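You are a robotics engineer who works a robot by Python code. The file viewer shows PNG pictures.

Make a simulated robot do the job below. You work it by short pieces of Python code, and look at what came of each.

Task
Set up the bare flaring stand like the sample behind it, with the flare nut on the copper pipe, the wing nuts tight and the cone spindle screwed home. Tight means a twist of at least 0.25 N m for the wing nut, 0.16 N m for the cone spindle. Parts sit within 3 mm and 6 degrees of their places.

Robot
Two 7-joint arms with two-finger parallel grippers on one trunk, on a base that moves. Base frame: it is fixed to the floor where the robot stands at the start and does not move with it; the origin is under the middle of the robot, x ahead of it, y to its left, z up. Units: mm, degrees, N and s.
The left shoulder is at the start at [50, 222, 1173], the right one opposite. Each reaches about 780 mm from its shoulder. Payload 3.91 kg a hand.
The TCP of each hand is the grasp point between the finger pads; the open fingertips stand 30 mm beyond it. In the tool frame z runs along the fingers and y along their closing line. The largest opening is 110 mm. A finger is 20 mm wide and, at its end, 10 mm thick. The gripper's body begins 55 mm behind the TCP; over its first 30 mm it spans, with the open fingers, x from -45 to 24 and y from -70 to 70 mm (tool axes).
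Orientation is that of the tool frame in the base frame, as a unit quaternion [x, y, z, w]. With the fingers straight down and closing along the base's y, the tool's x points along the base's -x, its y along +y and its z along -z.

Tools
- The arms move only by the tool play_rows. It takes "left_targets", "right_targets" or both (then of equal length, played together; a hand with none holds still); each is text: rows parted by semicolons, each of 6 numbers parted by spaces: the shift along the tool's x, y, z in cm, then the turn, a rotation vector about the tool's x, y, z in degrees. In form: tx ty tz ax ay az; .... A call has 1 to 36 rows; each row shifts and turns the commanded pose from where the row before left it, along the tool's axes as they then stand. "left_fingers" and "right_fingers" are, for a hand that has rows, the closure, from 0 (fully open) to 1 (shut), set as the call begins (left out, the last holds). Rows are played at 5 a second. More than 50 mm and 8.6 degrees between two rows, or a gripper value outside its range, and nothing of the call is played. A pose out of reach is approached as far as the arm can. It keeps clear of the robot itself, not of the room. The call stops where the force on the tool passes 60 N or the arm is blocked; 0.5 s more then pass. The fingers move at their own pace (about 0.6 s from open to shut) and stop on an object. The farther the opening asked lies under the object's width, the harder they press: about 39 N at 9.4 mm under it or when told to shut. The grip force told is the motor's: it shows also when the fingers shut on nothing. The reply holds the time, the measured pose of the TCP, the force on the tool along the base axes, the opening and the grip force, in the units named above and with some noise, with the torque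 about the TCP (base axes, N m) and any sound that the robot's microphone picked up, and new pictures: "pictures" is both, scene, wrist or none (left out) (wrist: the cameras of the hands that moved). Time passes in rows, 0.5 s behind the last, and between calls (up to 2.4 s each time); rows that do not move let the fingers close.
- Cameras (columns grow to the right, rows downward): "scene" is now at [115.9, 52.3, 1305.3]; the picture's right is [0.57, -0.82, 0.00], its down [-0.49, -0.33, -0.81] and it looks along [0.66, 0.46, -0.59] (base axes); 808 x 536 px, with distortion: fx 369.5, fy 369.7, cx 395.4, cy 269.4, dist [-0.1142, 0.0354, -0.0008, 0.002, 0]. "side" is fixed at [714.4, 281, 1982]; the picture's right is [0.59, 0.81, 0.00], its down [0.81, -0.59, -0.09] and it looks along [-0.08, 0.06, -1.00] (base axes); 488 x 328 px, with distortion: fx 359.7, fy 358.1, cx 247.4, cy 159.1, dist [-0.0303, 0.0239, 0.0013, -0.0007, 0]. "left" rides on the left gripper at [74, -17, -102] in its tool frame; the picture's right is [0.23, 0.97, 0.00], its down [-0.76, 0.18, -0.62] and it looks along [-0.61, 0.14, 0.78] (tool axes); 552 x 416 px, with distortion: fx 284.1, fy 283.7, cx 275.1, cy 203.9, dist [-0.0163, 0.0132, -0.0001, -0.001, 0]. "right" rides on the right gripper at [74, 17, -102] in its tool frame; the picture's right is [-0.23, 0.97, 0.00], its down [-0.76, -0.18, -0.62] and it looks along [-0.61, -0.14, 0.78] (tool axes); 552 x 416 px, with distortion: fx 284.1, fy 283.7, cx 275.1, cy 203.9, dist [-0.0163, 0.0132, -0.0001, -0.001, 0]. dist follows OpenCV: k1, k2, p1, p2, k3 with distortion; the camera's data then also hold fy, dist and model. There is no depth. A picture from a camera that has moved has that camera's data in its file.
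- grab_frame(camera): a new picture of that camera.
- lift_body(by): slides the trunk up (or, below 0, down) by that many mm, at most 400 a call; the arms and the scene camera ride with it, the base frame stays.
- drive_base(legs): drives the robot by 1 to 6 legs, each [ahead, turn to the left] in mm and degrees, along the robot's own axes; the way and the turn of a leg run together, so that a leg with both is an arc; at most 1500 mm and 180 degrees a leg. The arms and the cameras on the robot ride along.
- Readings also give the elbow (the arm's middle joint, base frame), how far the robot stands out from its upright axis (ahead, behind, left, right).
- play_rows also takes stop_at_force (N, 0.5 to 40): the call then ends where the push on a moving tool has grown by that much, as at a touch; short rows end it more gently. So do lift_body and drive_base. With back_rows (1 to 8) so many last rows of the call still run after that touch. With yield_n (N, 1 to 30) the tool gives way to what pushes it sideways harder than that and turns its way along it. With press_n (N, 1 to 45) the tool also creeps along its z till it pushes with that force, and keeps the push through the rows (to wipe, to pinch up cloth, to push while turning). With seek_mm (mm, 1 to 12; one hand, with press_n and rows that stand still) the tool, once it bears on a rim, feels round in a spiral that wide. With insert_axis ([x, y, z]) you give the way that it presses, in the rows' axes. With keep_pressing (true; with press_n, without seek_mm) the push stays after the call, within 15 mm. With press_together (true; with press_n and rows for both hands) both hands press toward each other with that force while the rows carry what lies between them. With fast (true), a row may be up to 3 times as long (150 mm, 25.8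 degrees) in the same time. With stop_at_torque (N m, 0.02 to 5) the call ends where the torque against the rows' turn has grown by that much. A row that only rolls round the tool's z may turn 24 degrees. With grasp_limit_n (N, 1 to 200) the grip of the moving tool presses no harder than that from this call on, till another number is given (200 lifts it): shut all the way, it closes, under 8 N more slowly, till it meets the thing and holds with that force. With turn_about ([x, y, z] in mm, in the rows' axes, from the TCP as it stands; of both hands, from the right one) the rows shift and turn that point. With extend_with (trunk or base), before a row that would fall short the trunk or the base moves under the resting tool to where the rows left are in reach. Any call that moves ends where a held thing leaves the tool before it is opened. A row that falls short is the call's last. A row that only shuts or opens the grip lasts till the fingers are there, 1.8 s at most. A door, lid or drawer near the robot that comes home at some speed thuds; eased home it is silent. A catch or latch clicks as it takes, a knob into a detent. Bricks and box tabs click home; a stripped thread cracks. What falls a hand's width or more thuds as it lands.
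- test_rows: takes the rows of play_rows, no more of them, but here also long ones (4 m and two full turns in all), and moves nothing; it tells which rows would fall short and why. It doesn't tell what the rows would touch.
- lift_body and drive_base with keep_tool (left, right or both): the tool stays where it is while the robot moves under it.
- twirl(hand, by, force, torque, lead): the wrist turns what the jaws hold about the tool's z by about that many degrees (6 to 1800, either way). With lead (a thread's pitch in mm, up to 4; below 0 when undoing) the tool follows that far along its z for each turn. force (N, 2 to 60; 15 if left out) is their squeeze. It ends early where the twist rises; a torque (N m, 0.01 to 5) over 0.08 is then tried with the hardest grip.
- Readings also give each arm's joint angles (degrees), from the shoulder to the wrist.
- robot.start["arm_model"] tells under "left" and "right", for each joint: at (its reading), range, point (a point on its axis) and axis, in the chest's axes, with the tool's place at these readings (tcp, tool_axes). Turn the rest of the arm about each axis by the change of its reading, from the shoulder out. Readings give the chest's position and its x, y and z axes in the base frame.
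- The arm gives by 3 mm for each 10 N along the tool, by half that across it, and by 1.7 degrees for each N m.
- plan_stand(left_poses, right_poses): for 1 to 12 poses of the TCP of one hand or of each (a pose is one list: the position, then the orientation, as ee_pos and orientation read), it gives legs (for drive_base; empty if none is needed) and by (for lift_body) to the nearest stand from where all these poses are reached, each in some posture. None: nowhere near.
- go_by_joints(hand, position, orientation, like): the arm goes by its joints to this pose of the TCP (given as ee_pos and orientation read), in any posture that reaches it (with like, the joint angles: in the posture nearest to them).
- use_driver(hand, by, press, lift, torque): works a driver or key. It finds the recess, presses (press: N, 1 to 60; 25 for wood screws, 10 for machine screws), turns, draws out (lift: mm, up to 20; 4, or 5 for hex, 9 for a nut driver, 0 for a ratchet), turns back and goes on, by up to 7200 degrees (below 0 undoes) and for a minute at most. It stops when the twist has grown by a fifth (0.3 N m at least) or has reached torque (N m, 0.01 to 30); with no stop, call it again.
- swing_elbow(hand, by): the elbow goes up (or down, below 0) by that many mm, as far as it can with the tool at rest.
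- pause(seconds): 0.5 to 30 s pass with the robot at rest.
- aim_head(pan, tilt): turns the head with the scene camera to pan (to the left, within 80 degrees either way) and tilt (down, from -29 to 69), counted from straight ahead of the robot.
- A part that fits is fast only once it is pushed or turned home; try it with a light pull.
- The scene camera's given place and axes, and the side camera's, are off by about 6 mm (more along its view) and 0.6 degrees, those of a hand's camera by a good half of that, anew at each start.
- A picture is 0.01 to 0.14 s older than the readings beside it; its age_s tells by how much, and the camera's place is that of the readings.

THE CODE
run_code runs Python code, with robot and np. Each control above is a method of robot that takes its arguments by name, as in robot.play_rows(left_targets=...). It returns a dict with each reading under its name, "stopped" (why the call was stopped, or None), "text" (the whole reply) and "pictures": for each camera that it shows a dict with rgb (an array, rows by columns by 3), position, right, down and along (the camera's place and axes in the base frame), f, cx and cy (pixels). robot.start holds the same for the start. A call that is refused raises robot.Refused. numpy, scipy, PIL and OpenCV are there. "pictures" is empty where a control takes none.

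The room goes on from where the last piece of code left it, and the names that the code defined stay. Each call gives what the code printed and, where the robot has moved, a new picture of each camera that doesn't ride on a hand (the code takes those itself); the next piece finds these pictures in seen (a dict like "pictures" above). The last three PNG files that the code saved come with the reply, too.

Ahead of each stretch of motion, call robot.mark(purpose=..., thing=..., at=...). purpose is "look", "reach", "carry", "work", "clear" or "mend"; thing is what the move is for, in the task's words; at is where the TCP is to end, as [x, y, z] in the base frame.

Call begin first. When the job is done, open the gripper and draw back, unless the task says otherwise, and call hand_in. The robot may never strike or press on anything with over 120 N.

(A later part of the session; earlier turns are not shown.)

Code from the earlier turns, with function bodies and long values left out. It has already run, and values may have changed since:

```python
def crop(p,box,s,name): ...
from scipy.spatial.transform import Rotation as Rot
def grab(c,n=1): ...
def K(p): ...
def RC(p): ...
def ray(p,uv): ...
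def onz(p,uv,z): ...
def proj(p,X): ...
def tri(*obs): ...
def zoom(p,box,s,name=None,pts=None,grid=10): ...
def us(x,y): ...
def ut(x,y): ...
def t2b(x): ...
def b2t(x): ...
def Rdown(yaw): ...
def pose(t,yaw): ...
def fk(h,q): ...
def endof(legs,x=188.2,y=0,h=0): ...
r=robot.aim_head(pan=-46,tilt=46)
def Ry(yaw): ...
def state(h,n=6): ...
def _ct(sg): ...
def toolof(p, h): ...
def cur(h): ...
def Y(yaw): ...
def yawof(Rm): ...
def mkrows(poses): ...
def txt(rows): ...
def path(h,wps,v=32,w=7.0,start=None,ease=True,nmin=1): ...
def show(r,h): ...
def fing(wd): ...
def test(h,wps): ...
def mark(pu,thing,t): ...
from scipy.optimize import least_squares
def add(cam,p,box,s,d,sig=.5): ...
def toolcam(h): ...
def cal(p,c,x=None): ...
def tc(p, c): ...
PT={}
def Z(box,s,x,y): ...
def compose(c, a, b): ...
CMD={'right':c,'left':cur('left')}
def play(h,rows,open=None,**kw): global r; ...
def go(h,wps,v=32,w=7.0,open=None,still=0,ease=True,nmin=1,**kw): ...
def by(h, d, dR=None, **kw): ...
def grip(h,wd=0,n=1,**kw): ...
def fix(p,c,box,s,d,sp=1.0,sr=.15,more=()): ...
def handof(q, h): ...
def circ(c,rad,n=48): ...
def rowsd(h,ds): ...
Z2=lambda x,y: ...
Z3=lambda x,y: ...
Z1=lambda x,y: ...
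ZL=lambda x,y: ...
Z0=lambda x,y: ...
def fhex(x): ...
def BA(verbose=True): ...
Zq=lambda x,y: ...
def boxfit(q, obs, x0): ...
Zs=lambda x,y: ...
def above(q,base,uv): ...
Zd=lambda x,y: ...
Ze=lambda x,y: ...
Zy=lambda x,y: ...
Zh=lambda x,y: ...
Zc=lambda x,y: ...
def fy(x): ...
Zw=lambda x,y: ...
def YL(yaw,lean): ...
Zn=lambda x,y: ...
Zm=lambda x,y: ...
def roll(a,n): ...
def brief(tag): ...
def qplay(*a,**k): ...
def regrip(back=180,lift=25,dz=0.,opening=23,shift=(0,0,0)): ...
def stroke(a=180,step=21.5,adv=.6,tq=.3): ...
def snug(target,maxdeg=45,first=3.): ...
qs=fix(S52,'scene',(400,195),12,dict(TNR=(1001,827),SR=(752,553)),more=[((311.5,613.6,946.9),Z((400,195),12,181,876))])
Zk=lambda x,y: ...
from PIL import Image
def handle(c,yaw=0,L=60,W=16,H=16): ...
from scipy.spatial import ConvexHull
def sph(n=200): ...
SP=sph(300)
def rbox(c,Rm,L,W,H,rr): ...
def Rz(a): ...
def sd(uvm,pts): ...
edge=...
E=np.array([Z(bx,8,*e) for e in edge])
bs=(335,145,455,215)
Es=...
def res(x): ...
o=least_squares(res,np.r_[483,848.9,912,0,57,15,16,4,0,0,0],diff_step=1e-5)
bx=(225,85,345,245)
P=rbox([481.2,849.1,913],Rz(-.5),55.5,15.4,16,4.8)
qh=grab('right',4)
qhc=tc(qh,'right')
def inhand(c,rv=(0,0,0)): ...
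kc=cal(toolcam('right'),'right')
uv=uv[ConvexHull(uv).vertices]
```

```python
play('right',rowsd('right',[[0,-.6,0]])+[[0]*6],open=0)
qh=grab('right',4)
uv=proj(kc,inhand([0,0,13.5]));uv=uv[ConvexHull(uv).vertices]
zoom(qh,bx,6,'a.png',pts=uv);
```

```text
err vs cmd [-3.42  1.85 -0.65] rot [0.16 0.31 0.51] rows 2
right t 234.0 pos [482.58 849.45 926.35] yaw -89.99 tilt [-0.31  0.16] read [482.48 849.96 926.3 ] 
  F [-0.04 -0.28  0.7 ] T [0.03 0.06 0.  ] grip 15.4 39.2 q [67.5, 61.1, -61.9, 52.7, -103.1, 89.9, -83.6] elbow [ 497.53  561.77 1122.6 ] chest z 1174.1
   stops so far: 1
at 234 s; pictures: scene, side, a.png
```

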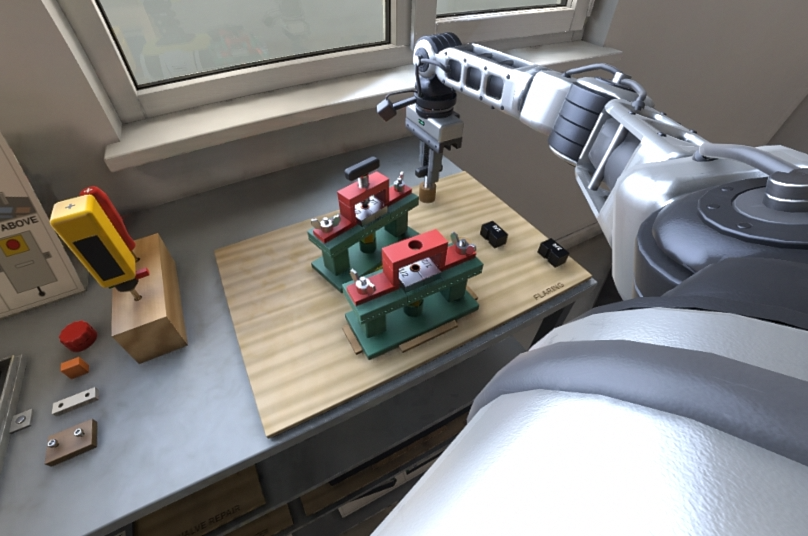

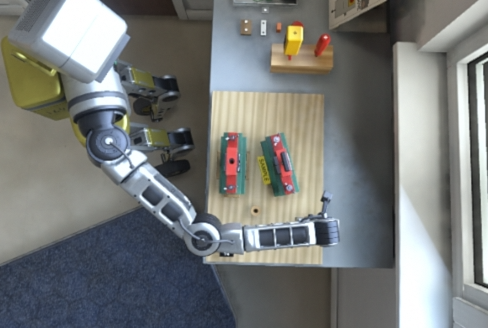

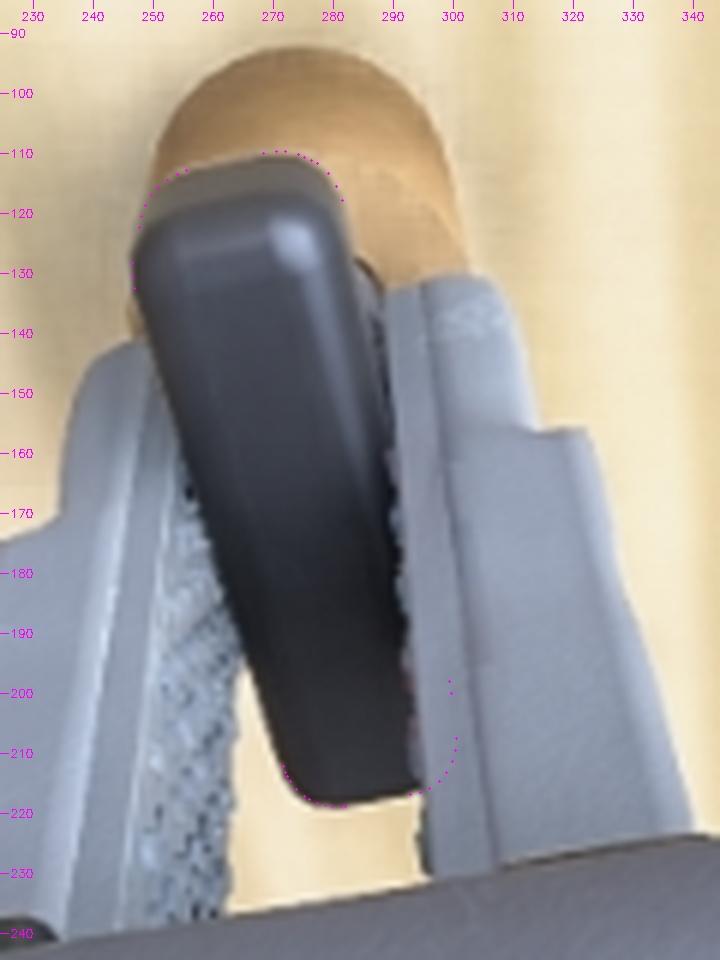

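```python
mark('carry','cone spindle',[310.8,613.9,1040])
pp=CMD['right'][0]
go('right',[([pp[0]-.5,pp[1],968],None)],v=14,ease=False,stop_at_force=12)
print(r['stopped'])
wps=[([478,825,1020],-72),([452,735,1068],-35),([380,640,1086],5),([310.8,613.9,1074],30)]
test('right',wps)
sc_=grab('scene',6)
zoom(sc_,(385,115,475,215),9,'b.png');
```

```text
err vs cmd [-3.88  2.25 -0.15] rot [0.06 0.18 0.6 ] rows 3
right t 236.2 pos [481.62 849.85 967.85] yaw -89.90 tilt [-0.18  0.06] read [482.01 849.09 967.5 ] 
  F [ 0.15 -1.02 -0.2 ] T [ 0.01  0.02 -0.01] grip 15.4 39.6 q [72.3, 62.0, -61.4, 54.4, -104.0, 95.5, -82.9] elbow [ 498.42  560.94 1136.8 ] chest z 1174.1
   stops so far: 1
None
every row is in reach
at 236 s; pictures: scene, side, b.png
```

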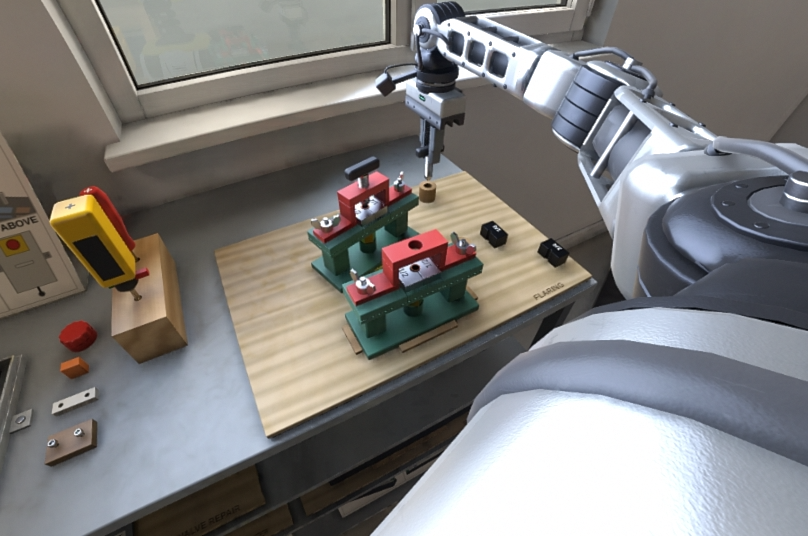

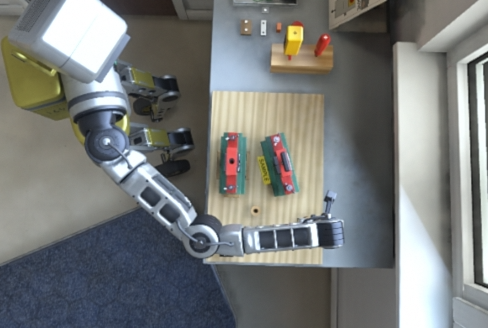

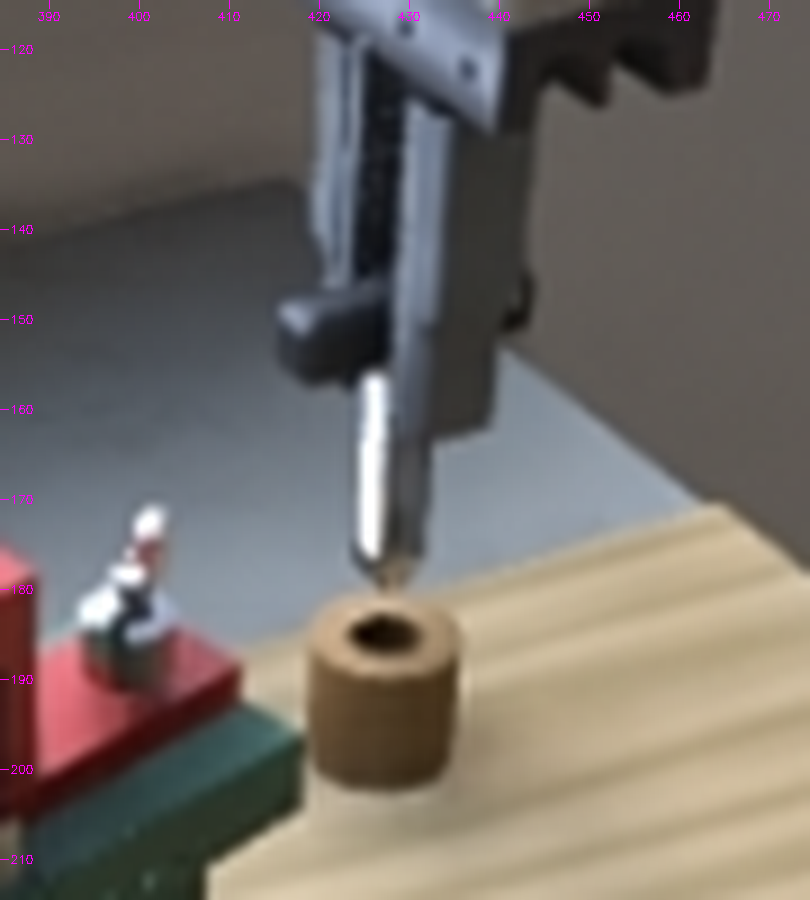

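```python
wps=[([478,825,1020],-72),([452,735,1068],-35),([380,640,1086],5),([310.8,613.6,1072],30)]
go('right',wps,w=8)
qh=grab('right',4);sc_=grab('scene',6)
Image.fromarray(qh['rgb']).resize((1104,832),Image.LANCZOS).save('h.png')
zoom(sc_,(380,175,480,280),10,'b.png');
```

```text
err vs cmd [-1.49 -2.1  -0.14] rot [-0.01 -0.05  0.61] rows 17
right t 240.0 pos [ 309.31  611.5  1071.86] yaw 30.61 tilt [ 0.06 -0.01] read [ 309.64  612.46 1071.  ] 
  F [ 0.15  0.62 -0.6 ] T [ 0.    0.01 -0.01] grip 15.4 39.4 q [74.1, 79.3, -52.7, 129.8, -78.0, 108.5, -141.7] elbow [ 554.91  497.01 1166.9 ] chest z 1174.1
   stops so far: 1
at 240 s; pictures: scene, side, h.png, b.png
```

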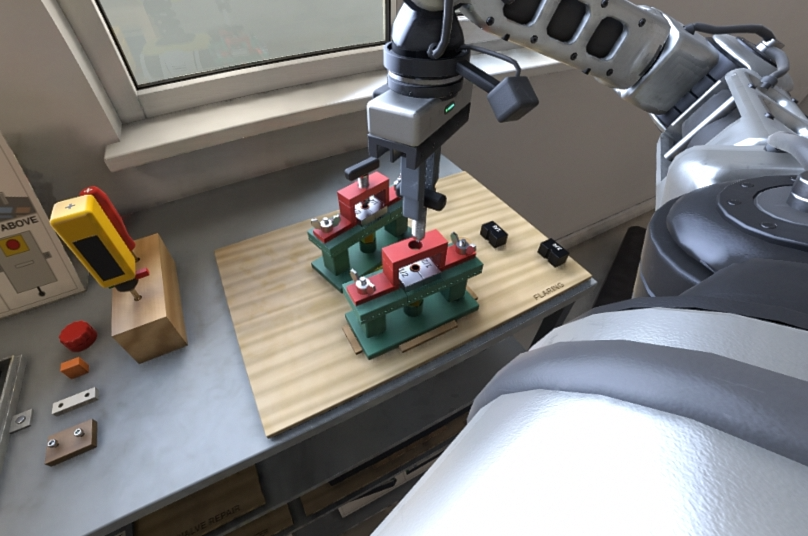

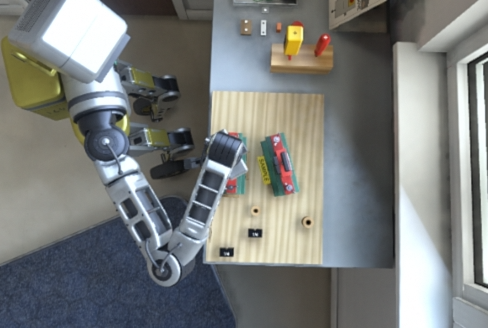

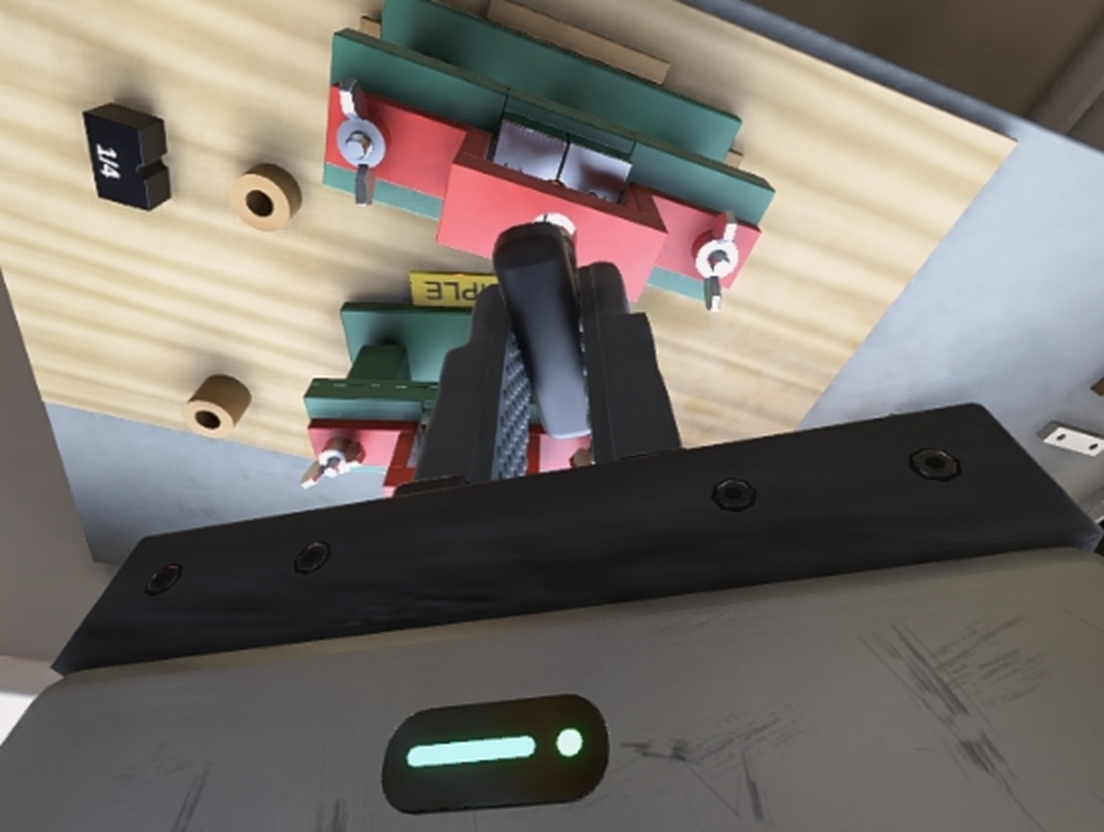

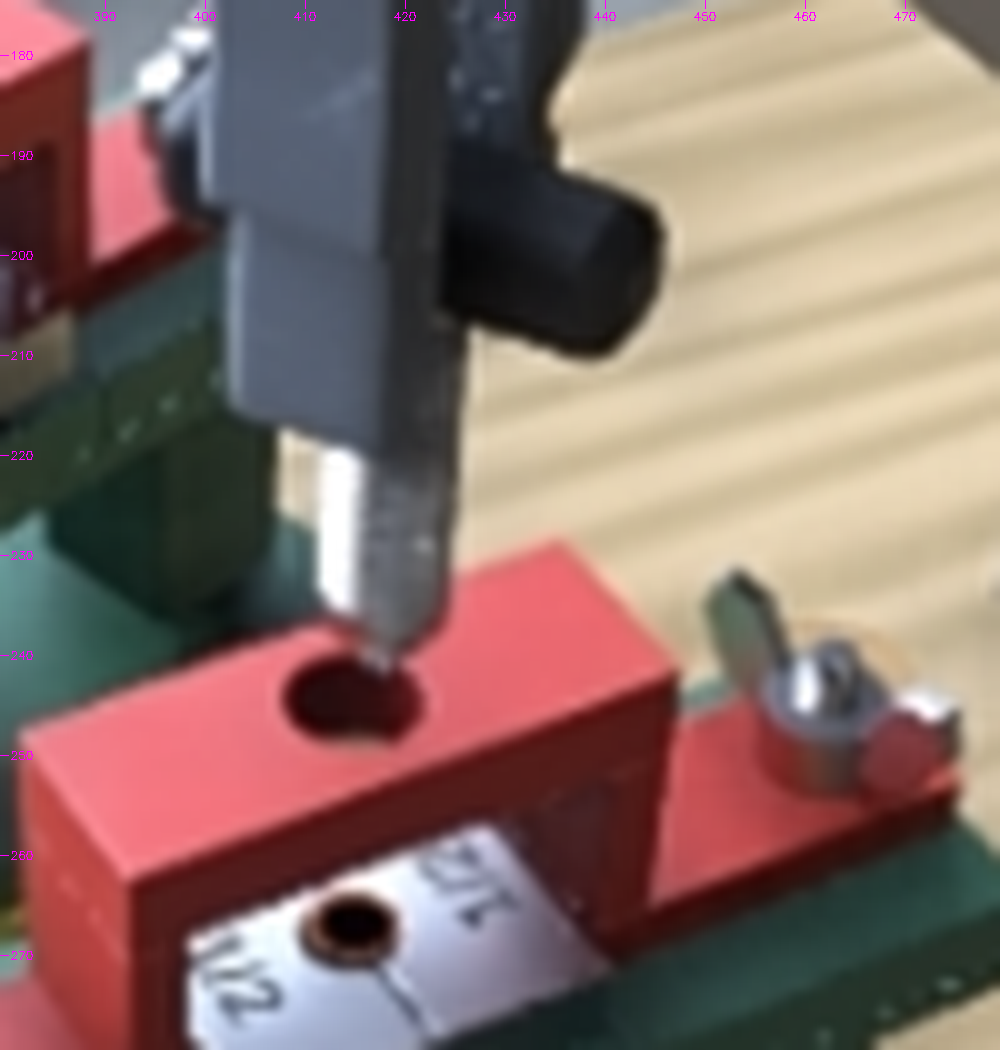

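```python
bx=(150,0,400,175)
qhc=tc(qh,'right')
print({k:PT[k] for k in ['TNL','TFL','TNR','TFR','SL','SR','ptop']})
zoom(qh,bx,5,'a.png',pts=proj(qhc,[PT[k] for k in ['TNL','TFL','TNR','TFR','SL','SR']]))
bx2=(210,70,345,225)
uv=proj(kc,inhand([0,0,13.5]));uv=uv[ConvexHull(uv).vertices]
zoom(qh,bx2,7,'b.png',pts=np.r_[uv,proj(kc,circ([0,0,70],8))]);
```

```text
{'TNL': array([221.04, 585.92, 934.32]), 'TFL': array([221.77, 641.1 , 934.36]), 'TNR': array([400.72, 585.65, 934.34]), 'TFR': array([401.14, 640.39, 934.35]), 'SL': array([239.17, 613.73, 961.86]), 'SR': array([383.07, 613.09, 961.86]), 'ptop': array([310.75, 613.57, 946.9 ])}
at 240 s; pictures: a.png, b.png
```

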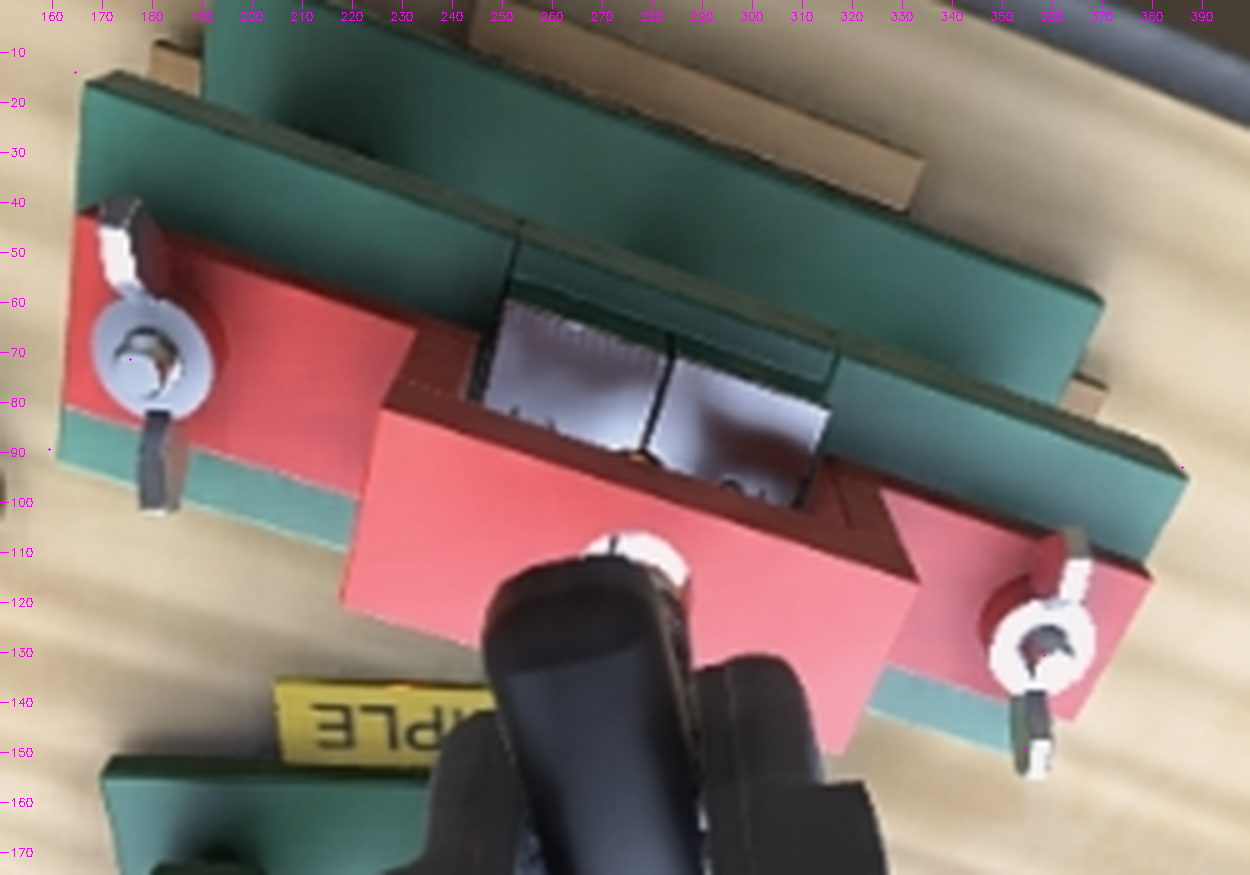

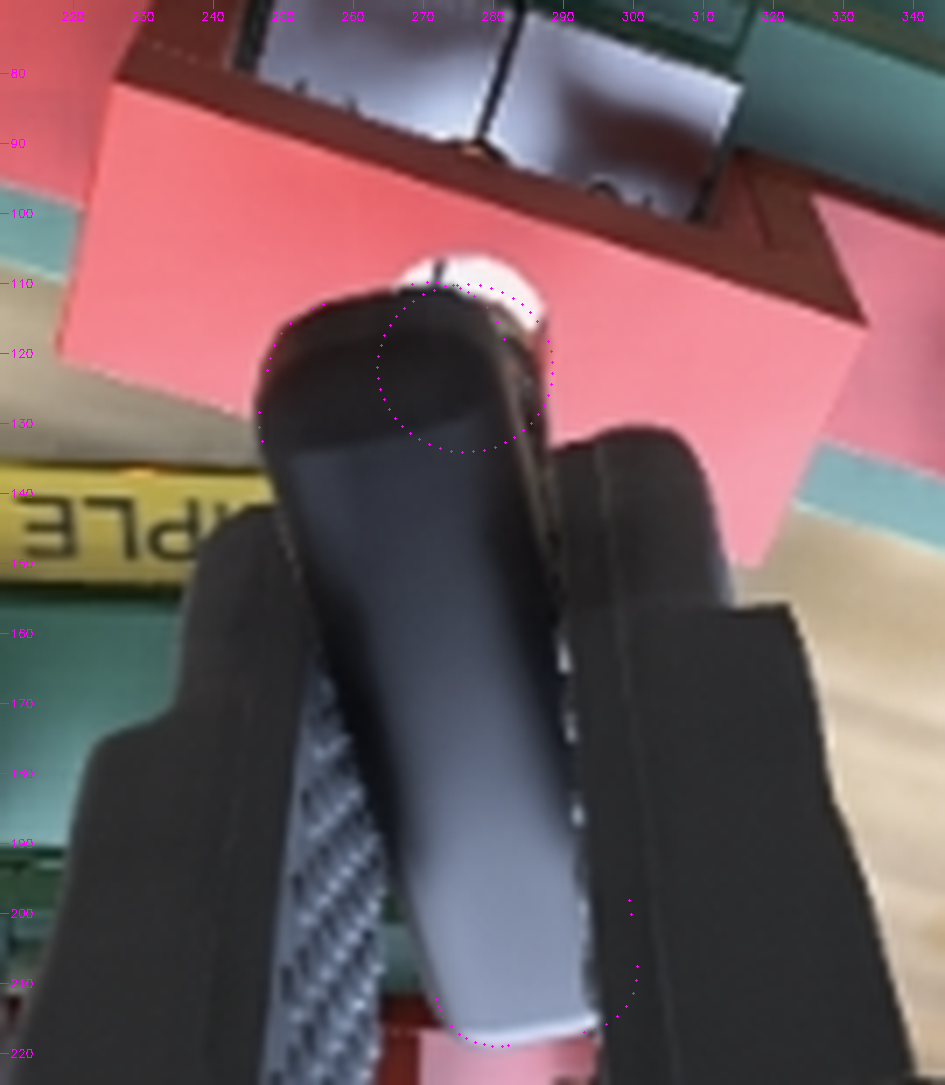

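```python
qf=fix(qh,'right',bx,5,{'TNR':(85,83),'TFR':(57,461),'TNL':(1188,479),'SR':(139,370)})
ph,Rh=handof(qf,'right');print('hand',ph,yawof(Rh),Rh[:,2])
cs=[onz(qf,Z(bx,5,*a),984.3) for a in [(383,407),(342,604),(920,581)]];print(cs,'bridge centre',(cs[1]+cs[2])/2)
bs=(380,175,480,280)
print('hole by scene',onz(qs,Z(bs,10,353,701),984.3),'pipe',onz(qs,Z(bs,10,349,929),946.9))
print('bridge by scene',[onz(qs,Z(bs,10,*a),984.3) for a in[(17,736),(130,885),(680,668),(560,538)]])
def spin(x):   # in-hand: centre xyz, tilt about y, tilt about x, shaft length, radius
    Rm=Rot.from_rotvec([x[4],x[3],0],degrees=True).as_matrix()
    H=rbox([0,0,0],np.eye(3),55.5,15.4,16,4.8);S=np.r_[circ([0,0,8],x[6]),circ([0,0,x[5]],x[6]),circ([0,0,x[7]],1.8)]
    return H@Rm.T+x[:3],S@Rm.T+x[:3],Rm
Eh=np.array([Z(bx2,7,*e) for e in [(254,410),(262,365),(285,325),(340,300),(400,290),(270,480),(300,575),(455,1030),(480,1045),(520,1046),(580,1032)]])
Sh=np.array([Z(bx2,7,*e) for e in [(400,280),(420,264),(470,253),(510,264),(535,290),(546,320)]])
Ss=np.array([Z(bs,10,*e) for e in [(319,460),(320,530),(320,590),(456,490),(452,550),(448,600),(425,640),(382,672)]])
Hs=np.array([Z(bs,10,*e) for e in [(580,175),(640,198),(664,245),(655,290),(620,345),(590,358),(500,332),(162,170),(175,200)]])
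def res(x):
    H,S,_=spin(x);W=lambda P:P@Rh.T+ph+x[8:11]
    return np.r_[sd(proj(kc,H),Eh)/.4,sd(proj(kc,S),Sh)/.4,sd(proj(qs,W(S)),Ss)/.3,sd(proj(qs,W(H)),Hs)/.4,(x[:8]-[0,0,13.5,0,0,56,7.7,65])/[2,.4,1.2,3,.5,3,.4,2],x[8:11]/.7]
o=least_squares(res,np.r_[0.01,0.01,13.5,1,0.01,56,7.7,65,.01,.01,.01],x_scale=1.);xs=o.x;print(xs,np.abs(o.fun).max())
H,S,Rin=spin(xs)
tip=ph+Rh@(xs[:3]+Rin@[0,0,xs[7]]);print('tip',tip,'shaft end',ph+Rh@(xs[:3]+Rin@[0,0,xs[5]]),'handle',ph+Rh@xs[:3])
zoom(sc_,bs,10,'b.png',pts=proj(qs,np.r_[S,H[::12]]@Rh.T+ph+xs[8:11]));
```

```text
fix right [-0.81 -0.99 -0.17  0.13 -0.02 -0.08] rms 0.22
hand [ 310.48  610.71 1071.21] 30.657358217290692 [ 0. -0. -1.]
[array([347.51, 600.5 , 984.3 ]), array([347.65, 628.16, 984.3 ]), array([272.13, 600.43, 984.3 ])] bridge centre [309.89 614.29 984.3 ]
hole by scene [311.16 615.31 984.3 ] pipe [310.96 613.35 946.9 ]
bridge by scene [array([273.05, 629.17, 984.3 ]), array([273.05, 600.82, 984.3 ]), array([348.96, 601.43, 984.3 ]), array([349.46, 628.93, 984.3 ])]
[ 0.89  0.1  12.12  1.3  -0.37 58.51  7.86 63.86  0.13  1.24 -0.39] 7.008269000911393
tip [311.44 608.28 995.25] shaft end [ 311.4   608.41 1000.6 ] handle [ 310.88  609.87 1059.09]
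at 240 s; pictures: b.png
```

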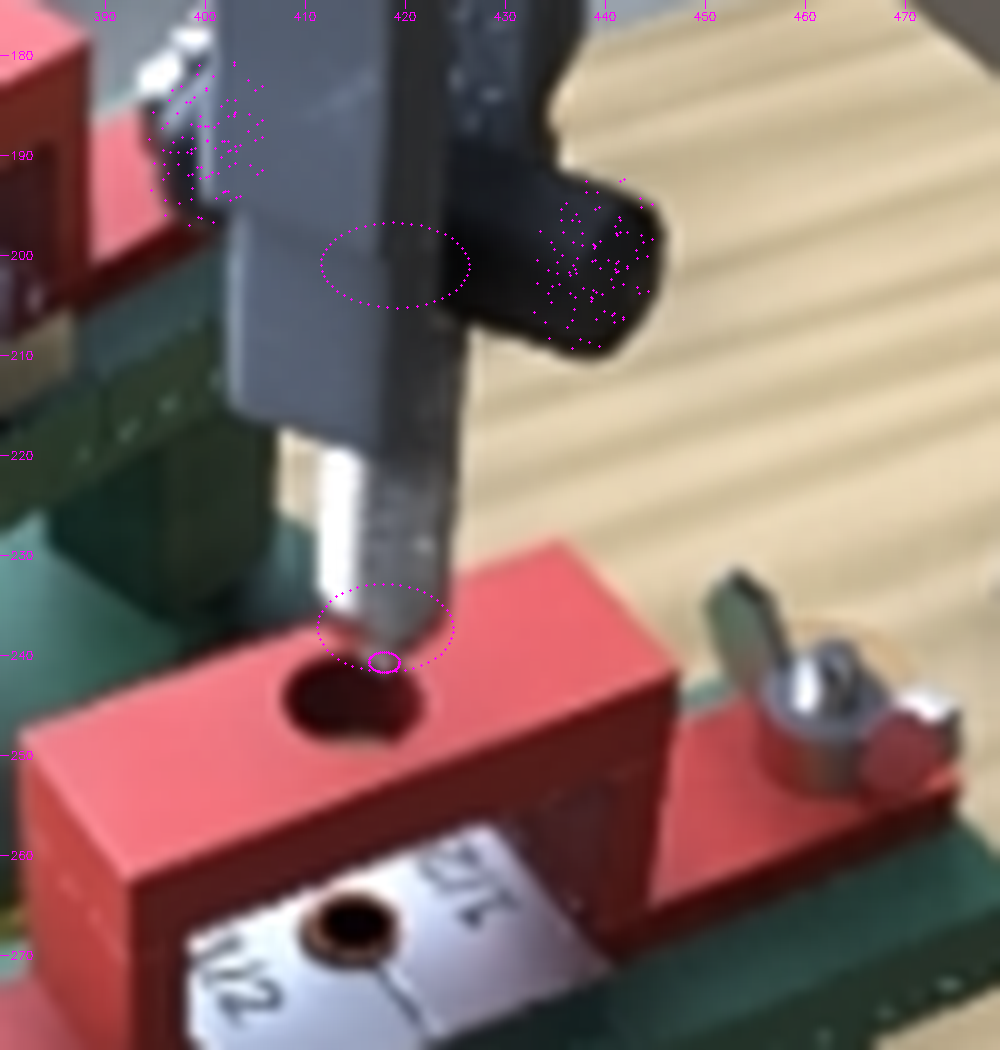

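```python
def res(x):
    H,S,_=spin(x);W=lambda P:P@Rh.T+ph+x[8:11]
    return np.r_[sd(proj(kc,H),Eh)/.5,sd(proj(kc,S),Sh)/1.5,sd(proj(qs,W(S)),Ss)/.25,sd(proj(qs,W(H)),Hs)/.4,(x[:8]-[0,0,13.5,0,0,56,7.7,65])/[2,.4,1.2,3,.5,3,.4,2],(x[8:11]-[1.1,.9,0])/.6]
o=least_squares(res,xs,x_scale=1.,loss='soft_l1');xs=o.x;print(xs,o.fun)
H,S,Rin=spin(xs)
tip=ph+Rh@(xs[:3]+Rin@[0,0,xs[7]]);print('tip',tip,'shaft end',ph+Rh@(xs[:3]+Rin@[0,0,xs[5]]),'handle',ph+Rh@xs[:3])
zoom(sc_,bs,10,'b.png',pts=proj(qs,np.r_[S,H[::12]]@Rh.T+ph+xs[8:11]));
```

```text
[ 0.19 -0.2  13.34 -0.   -0.31 56.26  7.63 64.09  1.3   0.85 -0.29] [ 0.53  0.79 -0.21 -0.46 -1.43 -0.02 -0.07 -0.61  0.17  0.88 -0.24  2.75  3.19  3.36  3.12  2.16  1.04  1.14 -0.26 -1.12 -0.26 -0.21 -0.44 -2.05
 -0.03 -0.92 -1.18  0.97 -0.03  0.53  0.11  0.11 -1.29 -3.1   0.09 -0.5  -0.13 -0.   -0.61  0.09 -0.17 -0.45  0.33 -0.09 -0.49]
tip [310.66 610.32 993.77] shaft end [ 310.68  610.36 1001.6 ] handle [ 310.78  610.62 1057.87]
at 240 s; pictures: b.png
```

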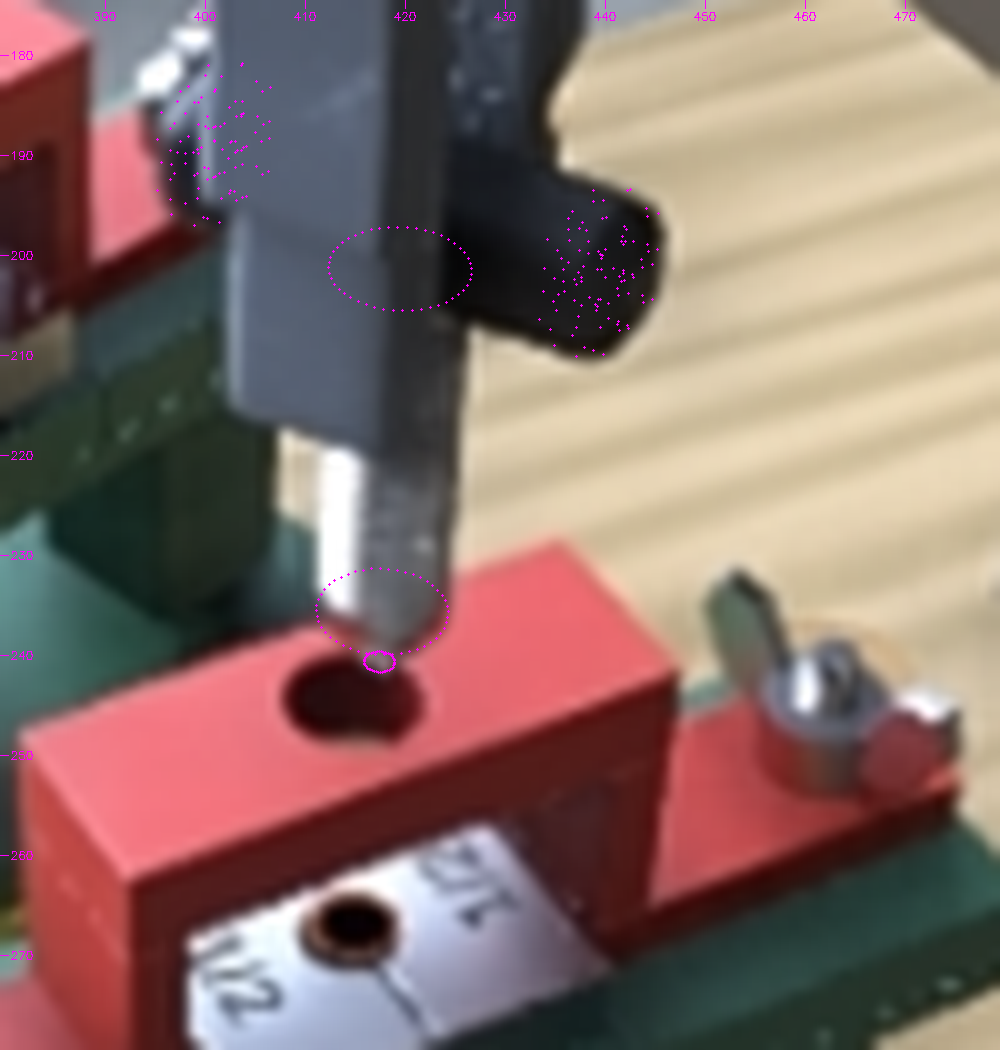

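```python
def res2(y,t):
    x=np.r_[y[:3],t,y[3:]]-np.r_[[100]*3,0,[100]*7]
    H,S,_=spin(x);W=lambda P:P@Rh.T+ph+x[8:11]
    return np.r_[sd(proj(kc,H),Eh)/.5,sd(proj(kc,S),Sh)/1.,sd(proj(qs,W(S)),Ss)/.3,sd(proj(qs,W(H)),Hs[:7])/.4,(x[:8]-[0,0,13.5,0,0,56,7.7,65])/[2,.4,1.2,30,.5,3,.4,2],(x[8:11]-[1.1,.9,0])/.8]
for t in (0,.7,1.4,2.1,2.8):
    o=least_squares(res2,np.r_[xs[:3],xs[4:]]+100,args=(t,),diff_step=1e-4);x=np.r_[o.x[:3]-100,t,o.x[3:]-100]
    H,S,Rin=spin(x);print(t,'cost %.1f'%o.cost,x,'end',ph+Rh@(x[:3]+Rin@[0,0,x[5]]))
```

```text
0 cost 43.4 [ 0.52 -0.06 12.96  0.   -0.22 58.1   7.82 64.48  1.21  1.44 -0.57] end [ 310.8   610.04 1000.15]
0.7 cost 37.5 [ 0.65  0.02 12.62  0.7  -0.35 56.86  7.79 63.76  0.67  1.29 -0.73] end [ 311.04  609.23 1001.74]
1.4 cost 35.8 [ 0.77  0.08 12.28  1.4  -0.58 55.9   7.72 62.99  0.13  1.11 -0.88] end [ 311.19  608.41 1003.05]
2.1 cost 38.9 [ 0.87  0.14 11.96  2.1  -0.82 55.07  7.65 62.08 -0.44  0.88 -1.03] end [ 311.34  607.61 1004.23]
2.8 cost 47.0 [ 1.01  0.21 11.6   2.8  -1.04 54.11  7.58 61.37 -1.01  0.68 -1.21] end [ 311.5   606.83 1005.58]
at 240 s; pictures: none, as the robot has not moved
```

```python
play('right',rowsd('right',[[-.9,4.0,-4],[-.2,.6,-9]]))
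qh=grab('right',4);sc_=grab('scene',6)
zoom(qh,bx,5,'a.png')
zoom(sc_,bs,10,'b.png',pts=proj(qs,np.r_[circ([311.16,615.31,984.3],8.6),circ([311.16,615.31,989],7.7),circ([311.16,615.31,1005],7.7)]));
```

```text
err vs cmd [-1.02 -0.71 -1.46] rot [-0.15 -0.16  0.49] rows 2
right t 240.7 pos [ 308.68  617.49 1057.54] yaw 30.49 tilt [ 0.16 -0.15] read [ 308.17  617.51 1057.4 ] 
  F [ 0.02  0.14 -0.7 ] T [ 0.02  0.   -0.02] grip 15.4 38.6 q [72.3, 79.2, -53.9, 129.3, -80.5, 106.6, -142.7] elbow [ 556.02  497.86 1162.2 ] chest z 1174.1
   stops so far: 1
at 241 s; pictures: scene, side, a.png, b.png
```

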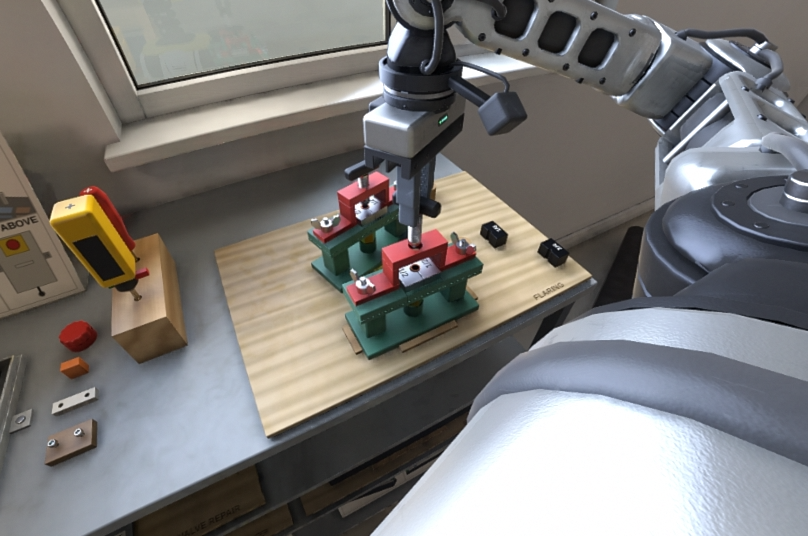

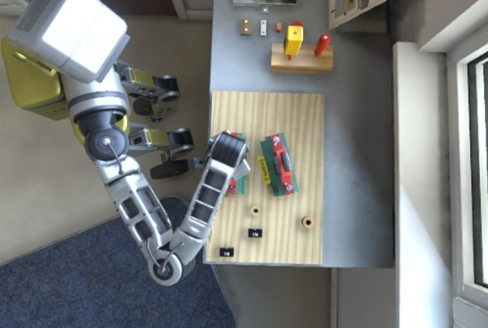

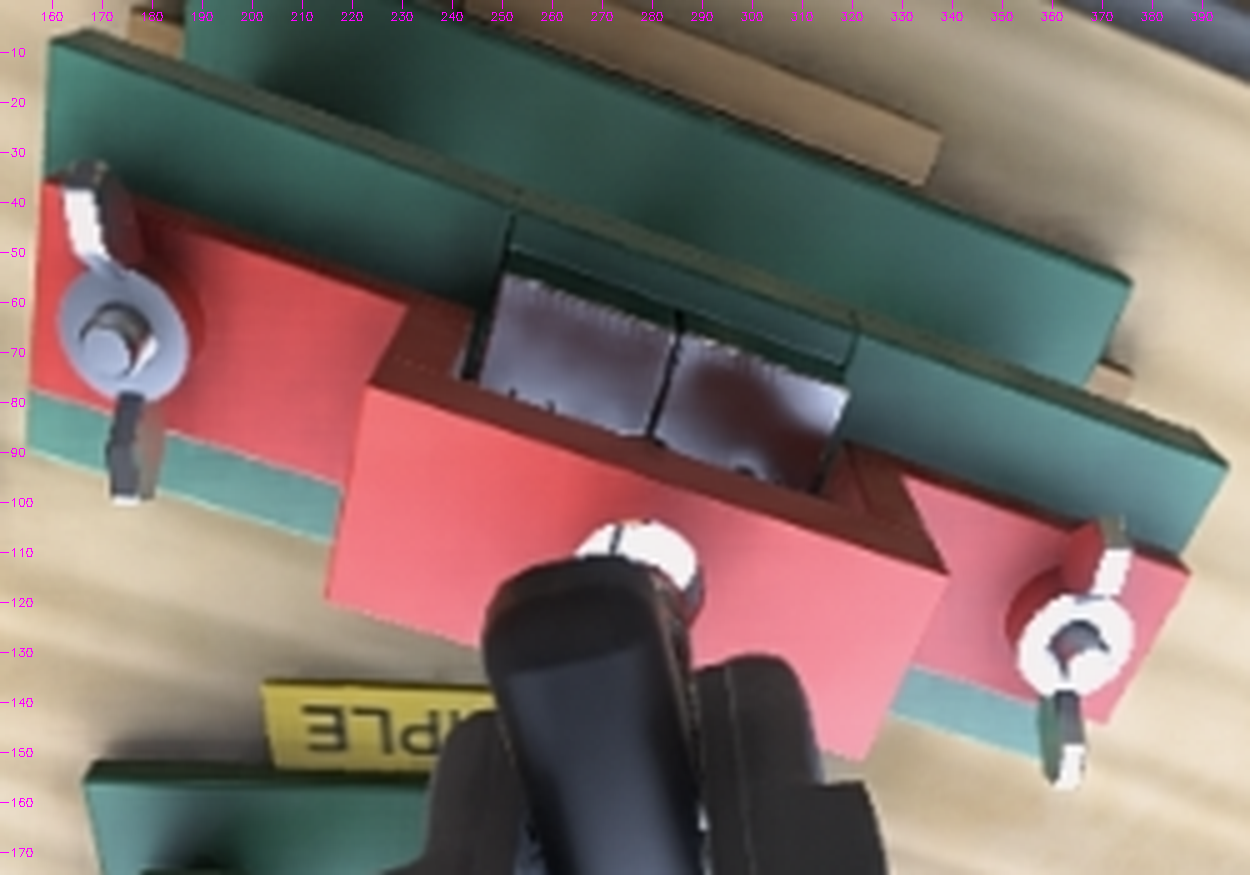

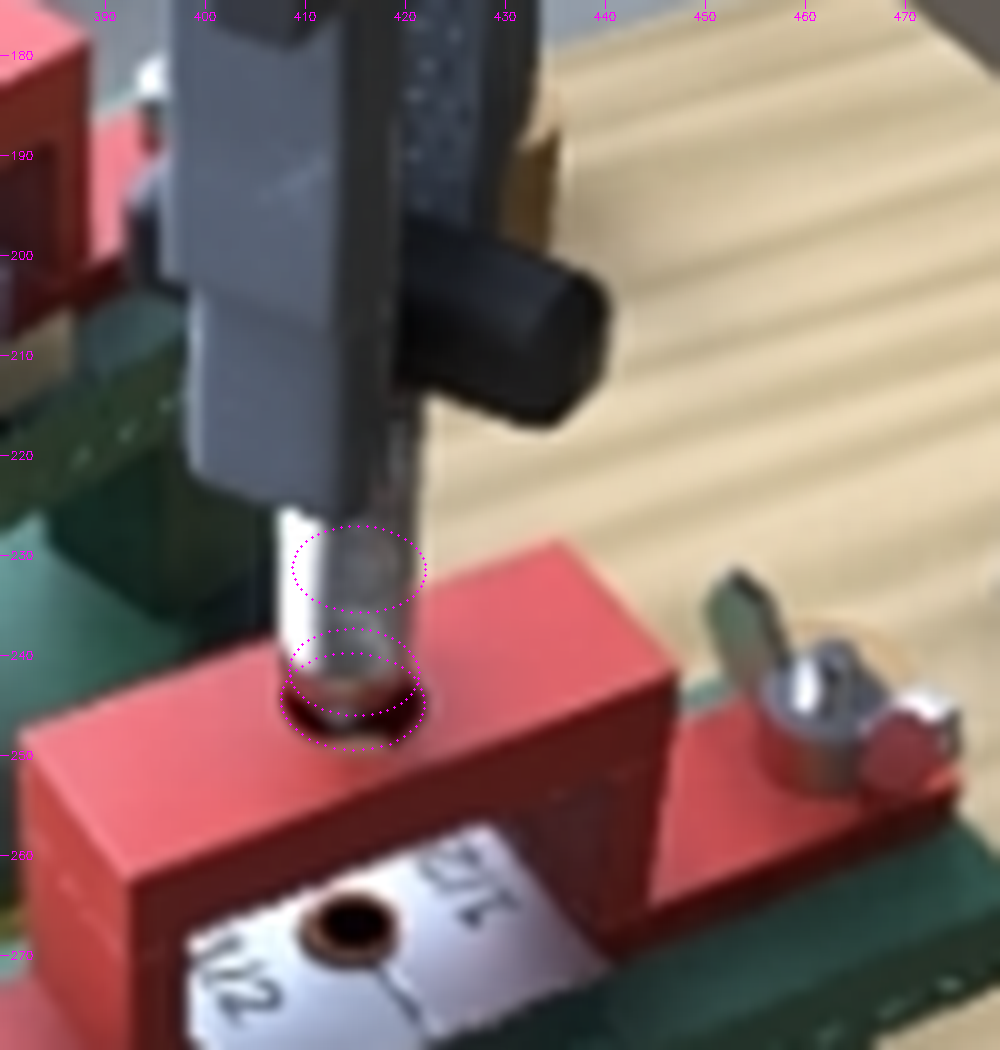

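```python
qf=fix(qh,'right',bx,5,{'TNR':(50,41),'TFR':(25,448),'TNL':(1228,464),'SR':(107,349)})
ph,Rh=handof(qf,'right');print('hand',ph,yawof(Rh),Rh[:,2])
cs=[onz(qf,Z(bx,5,*a),984.3) for a in [(367,384),(325,598),(949,574),(861,761)]];print(cs,'bridge centre',np.mean(cs,0))
zoom(qh,(250,90,305,140),16,'a.png',pts=np.r_[proj(qf,circ(np.mean(cs,0),8.6))]);
```

```text
fix right [-0.4  -0.11 -0.8   0.06  0.   -0.02] rms 0.18
hand [ 309.27  616.95 1058.03] 30.501918407701055 [ 0. -0. -1.]
[array([347.63, 600.48, 984.3 ]), array([347.76, 628.07, 984.3 ]), array([271.95, 600.59, 984.3 ]), array([272.04, 628.81, 984.3 ])] bridge centre [309.85 614.49 984.3 ]
at 241 s; pictures: a.png
```

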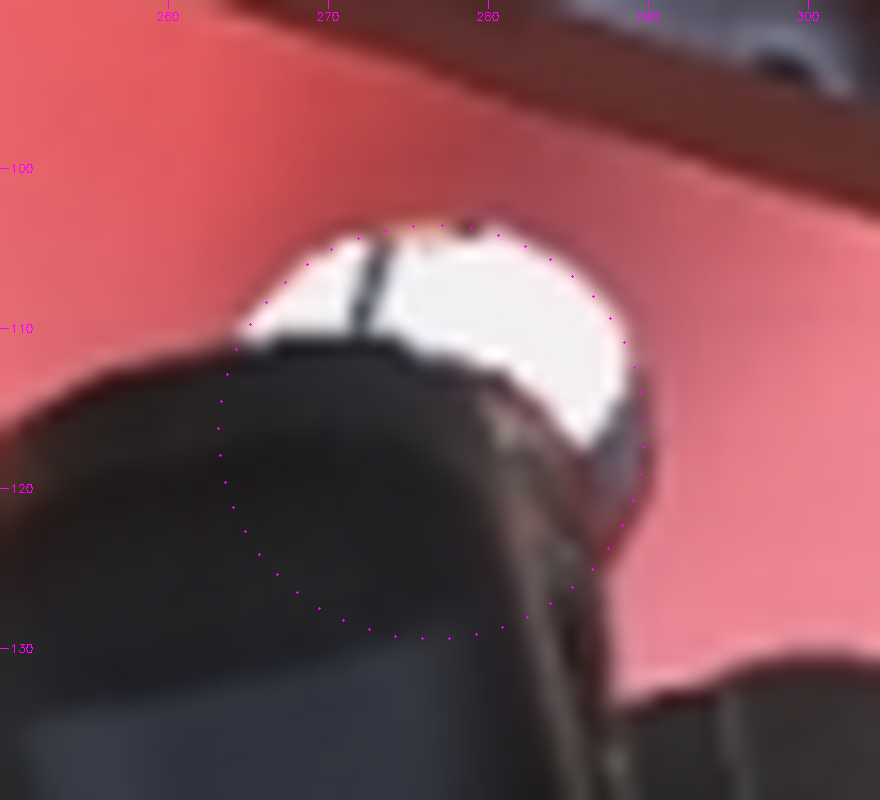

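```python
play('right',rowsd('right',[[.4,-2.0,-1],[0,0,-1.5],[0,0,-3]]+[[0,0,-4]]*6),stop_at_force=5)
qh=grab('right',4);sc_=grab('scene',6)
zoom(qh,bx,5,'a.png')
zoom(sc_,bs,10,'b.png',pts=proj(qs,np.r_[circ([311.16,615.31,984.3],8.6),circ([311.16,615.31,1000],7.7)]));
```

```text
err vs cmd [-1.04  0.06  3.94] rot [-0.13  0.01  0.44] rows 9
right t 243.2 pos [ 309.06  616.26 1033.44] yaw 30.44 tilt [-0.01 -0.13] read [ 310.3   614.73 1032.7 ] 
  F [-1.19 -0.91  0.  ] T [-0.03  0.02 -0.01] grip 15.3 38.9 q [68.6, 80.9, -55.7, 131.0, -83.7, 102.1, -143.3] elbow [ 561.87  487.61 1160.7 ] chest z 1174.1
   stops so far: 1 | stopped in row 9 (right hand): the force on the tool changed by as much as was asked; the commanded pose now lies on the row's line, as far along as the tool got
at 243 s; pictures: scene, side, a.png, b.png
```

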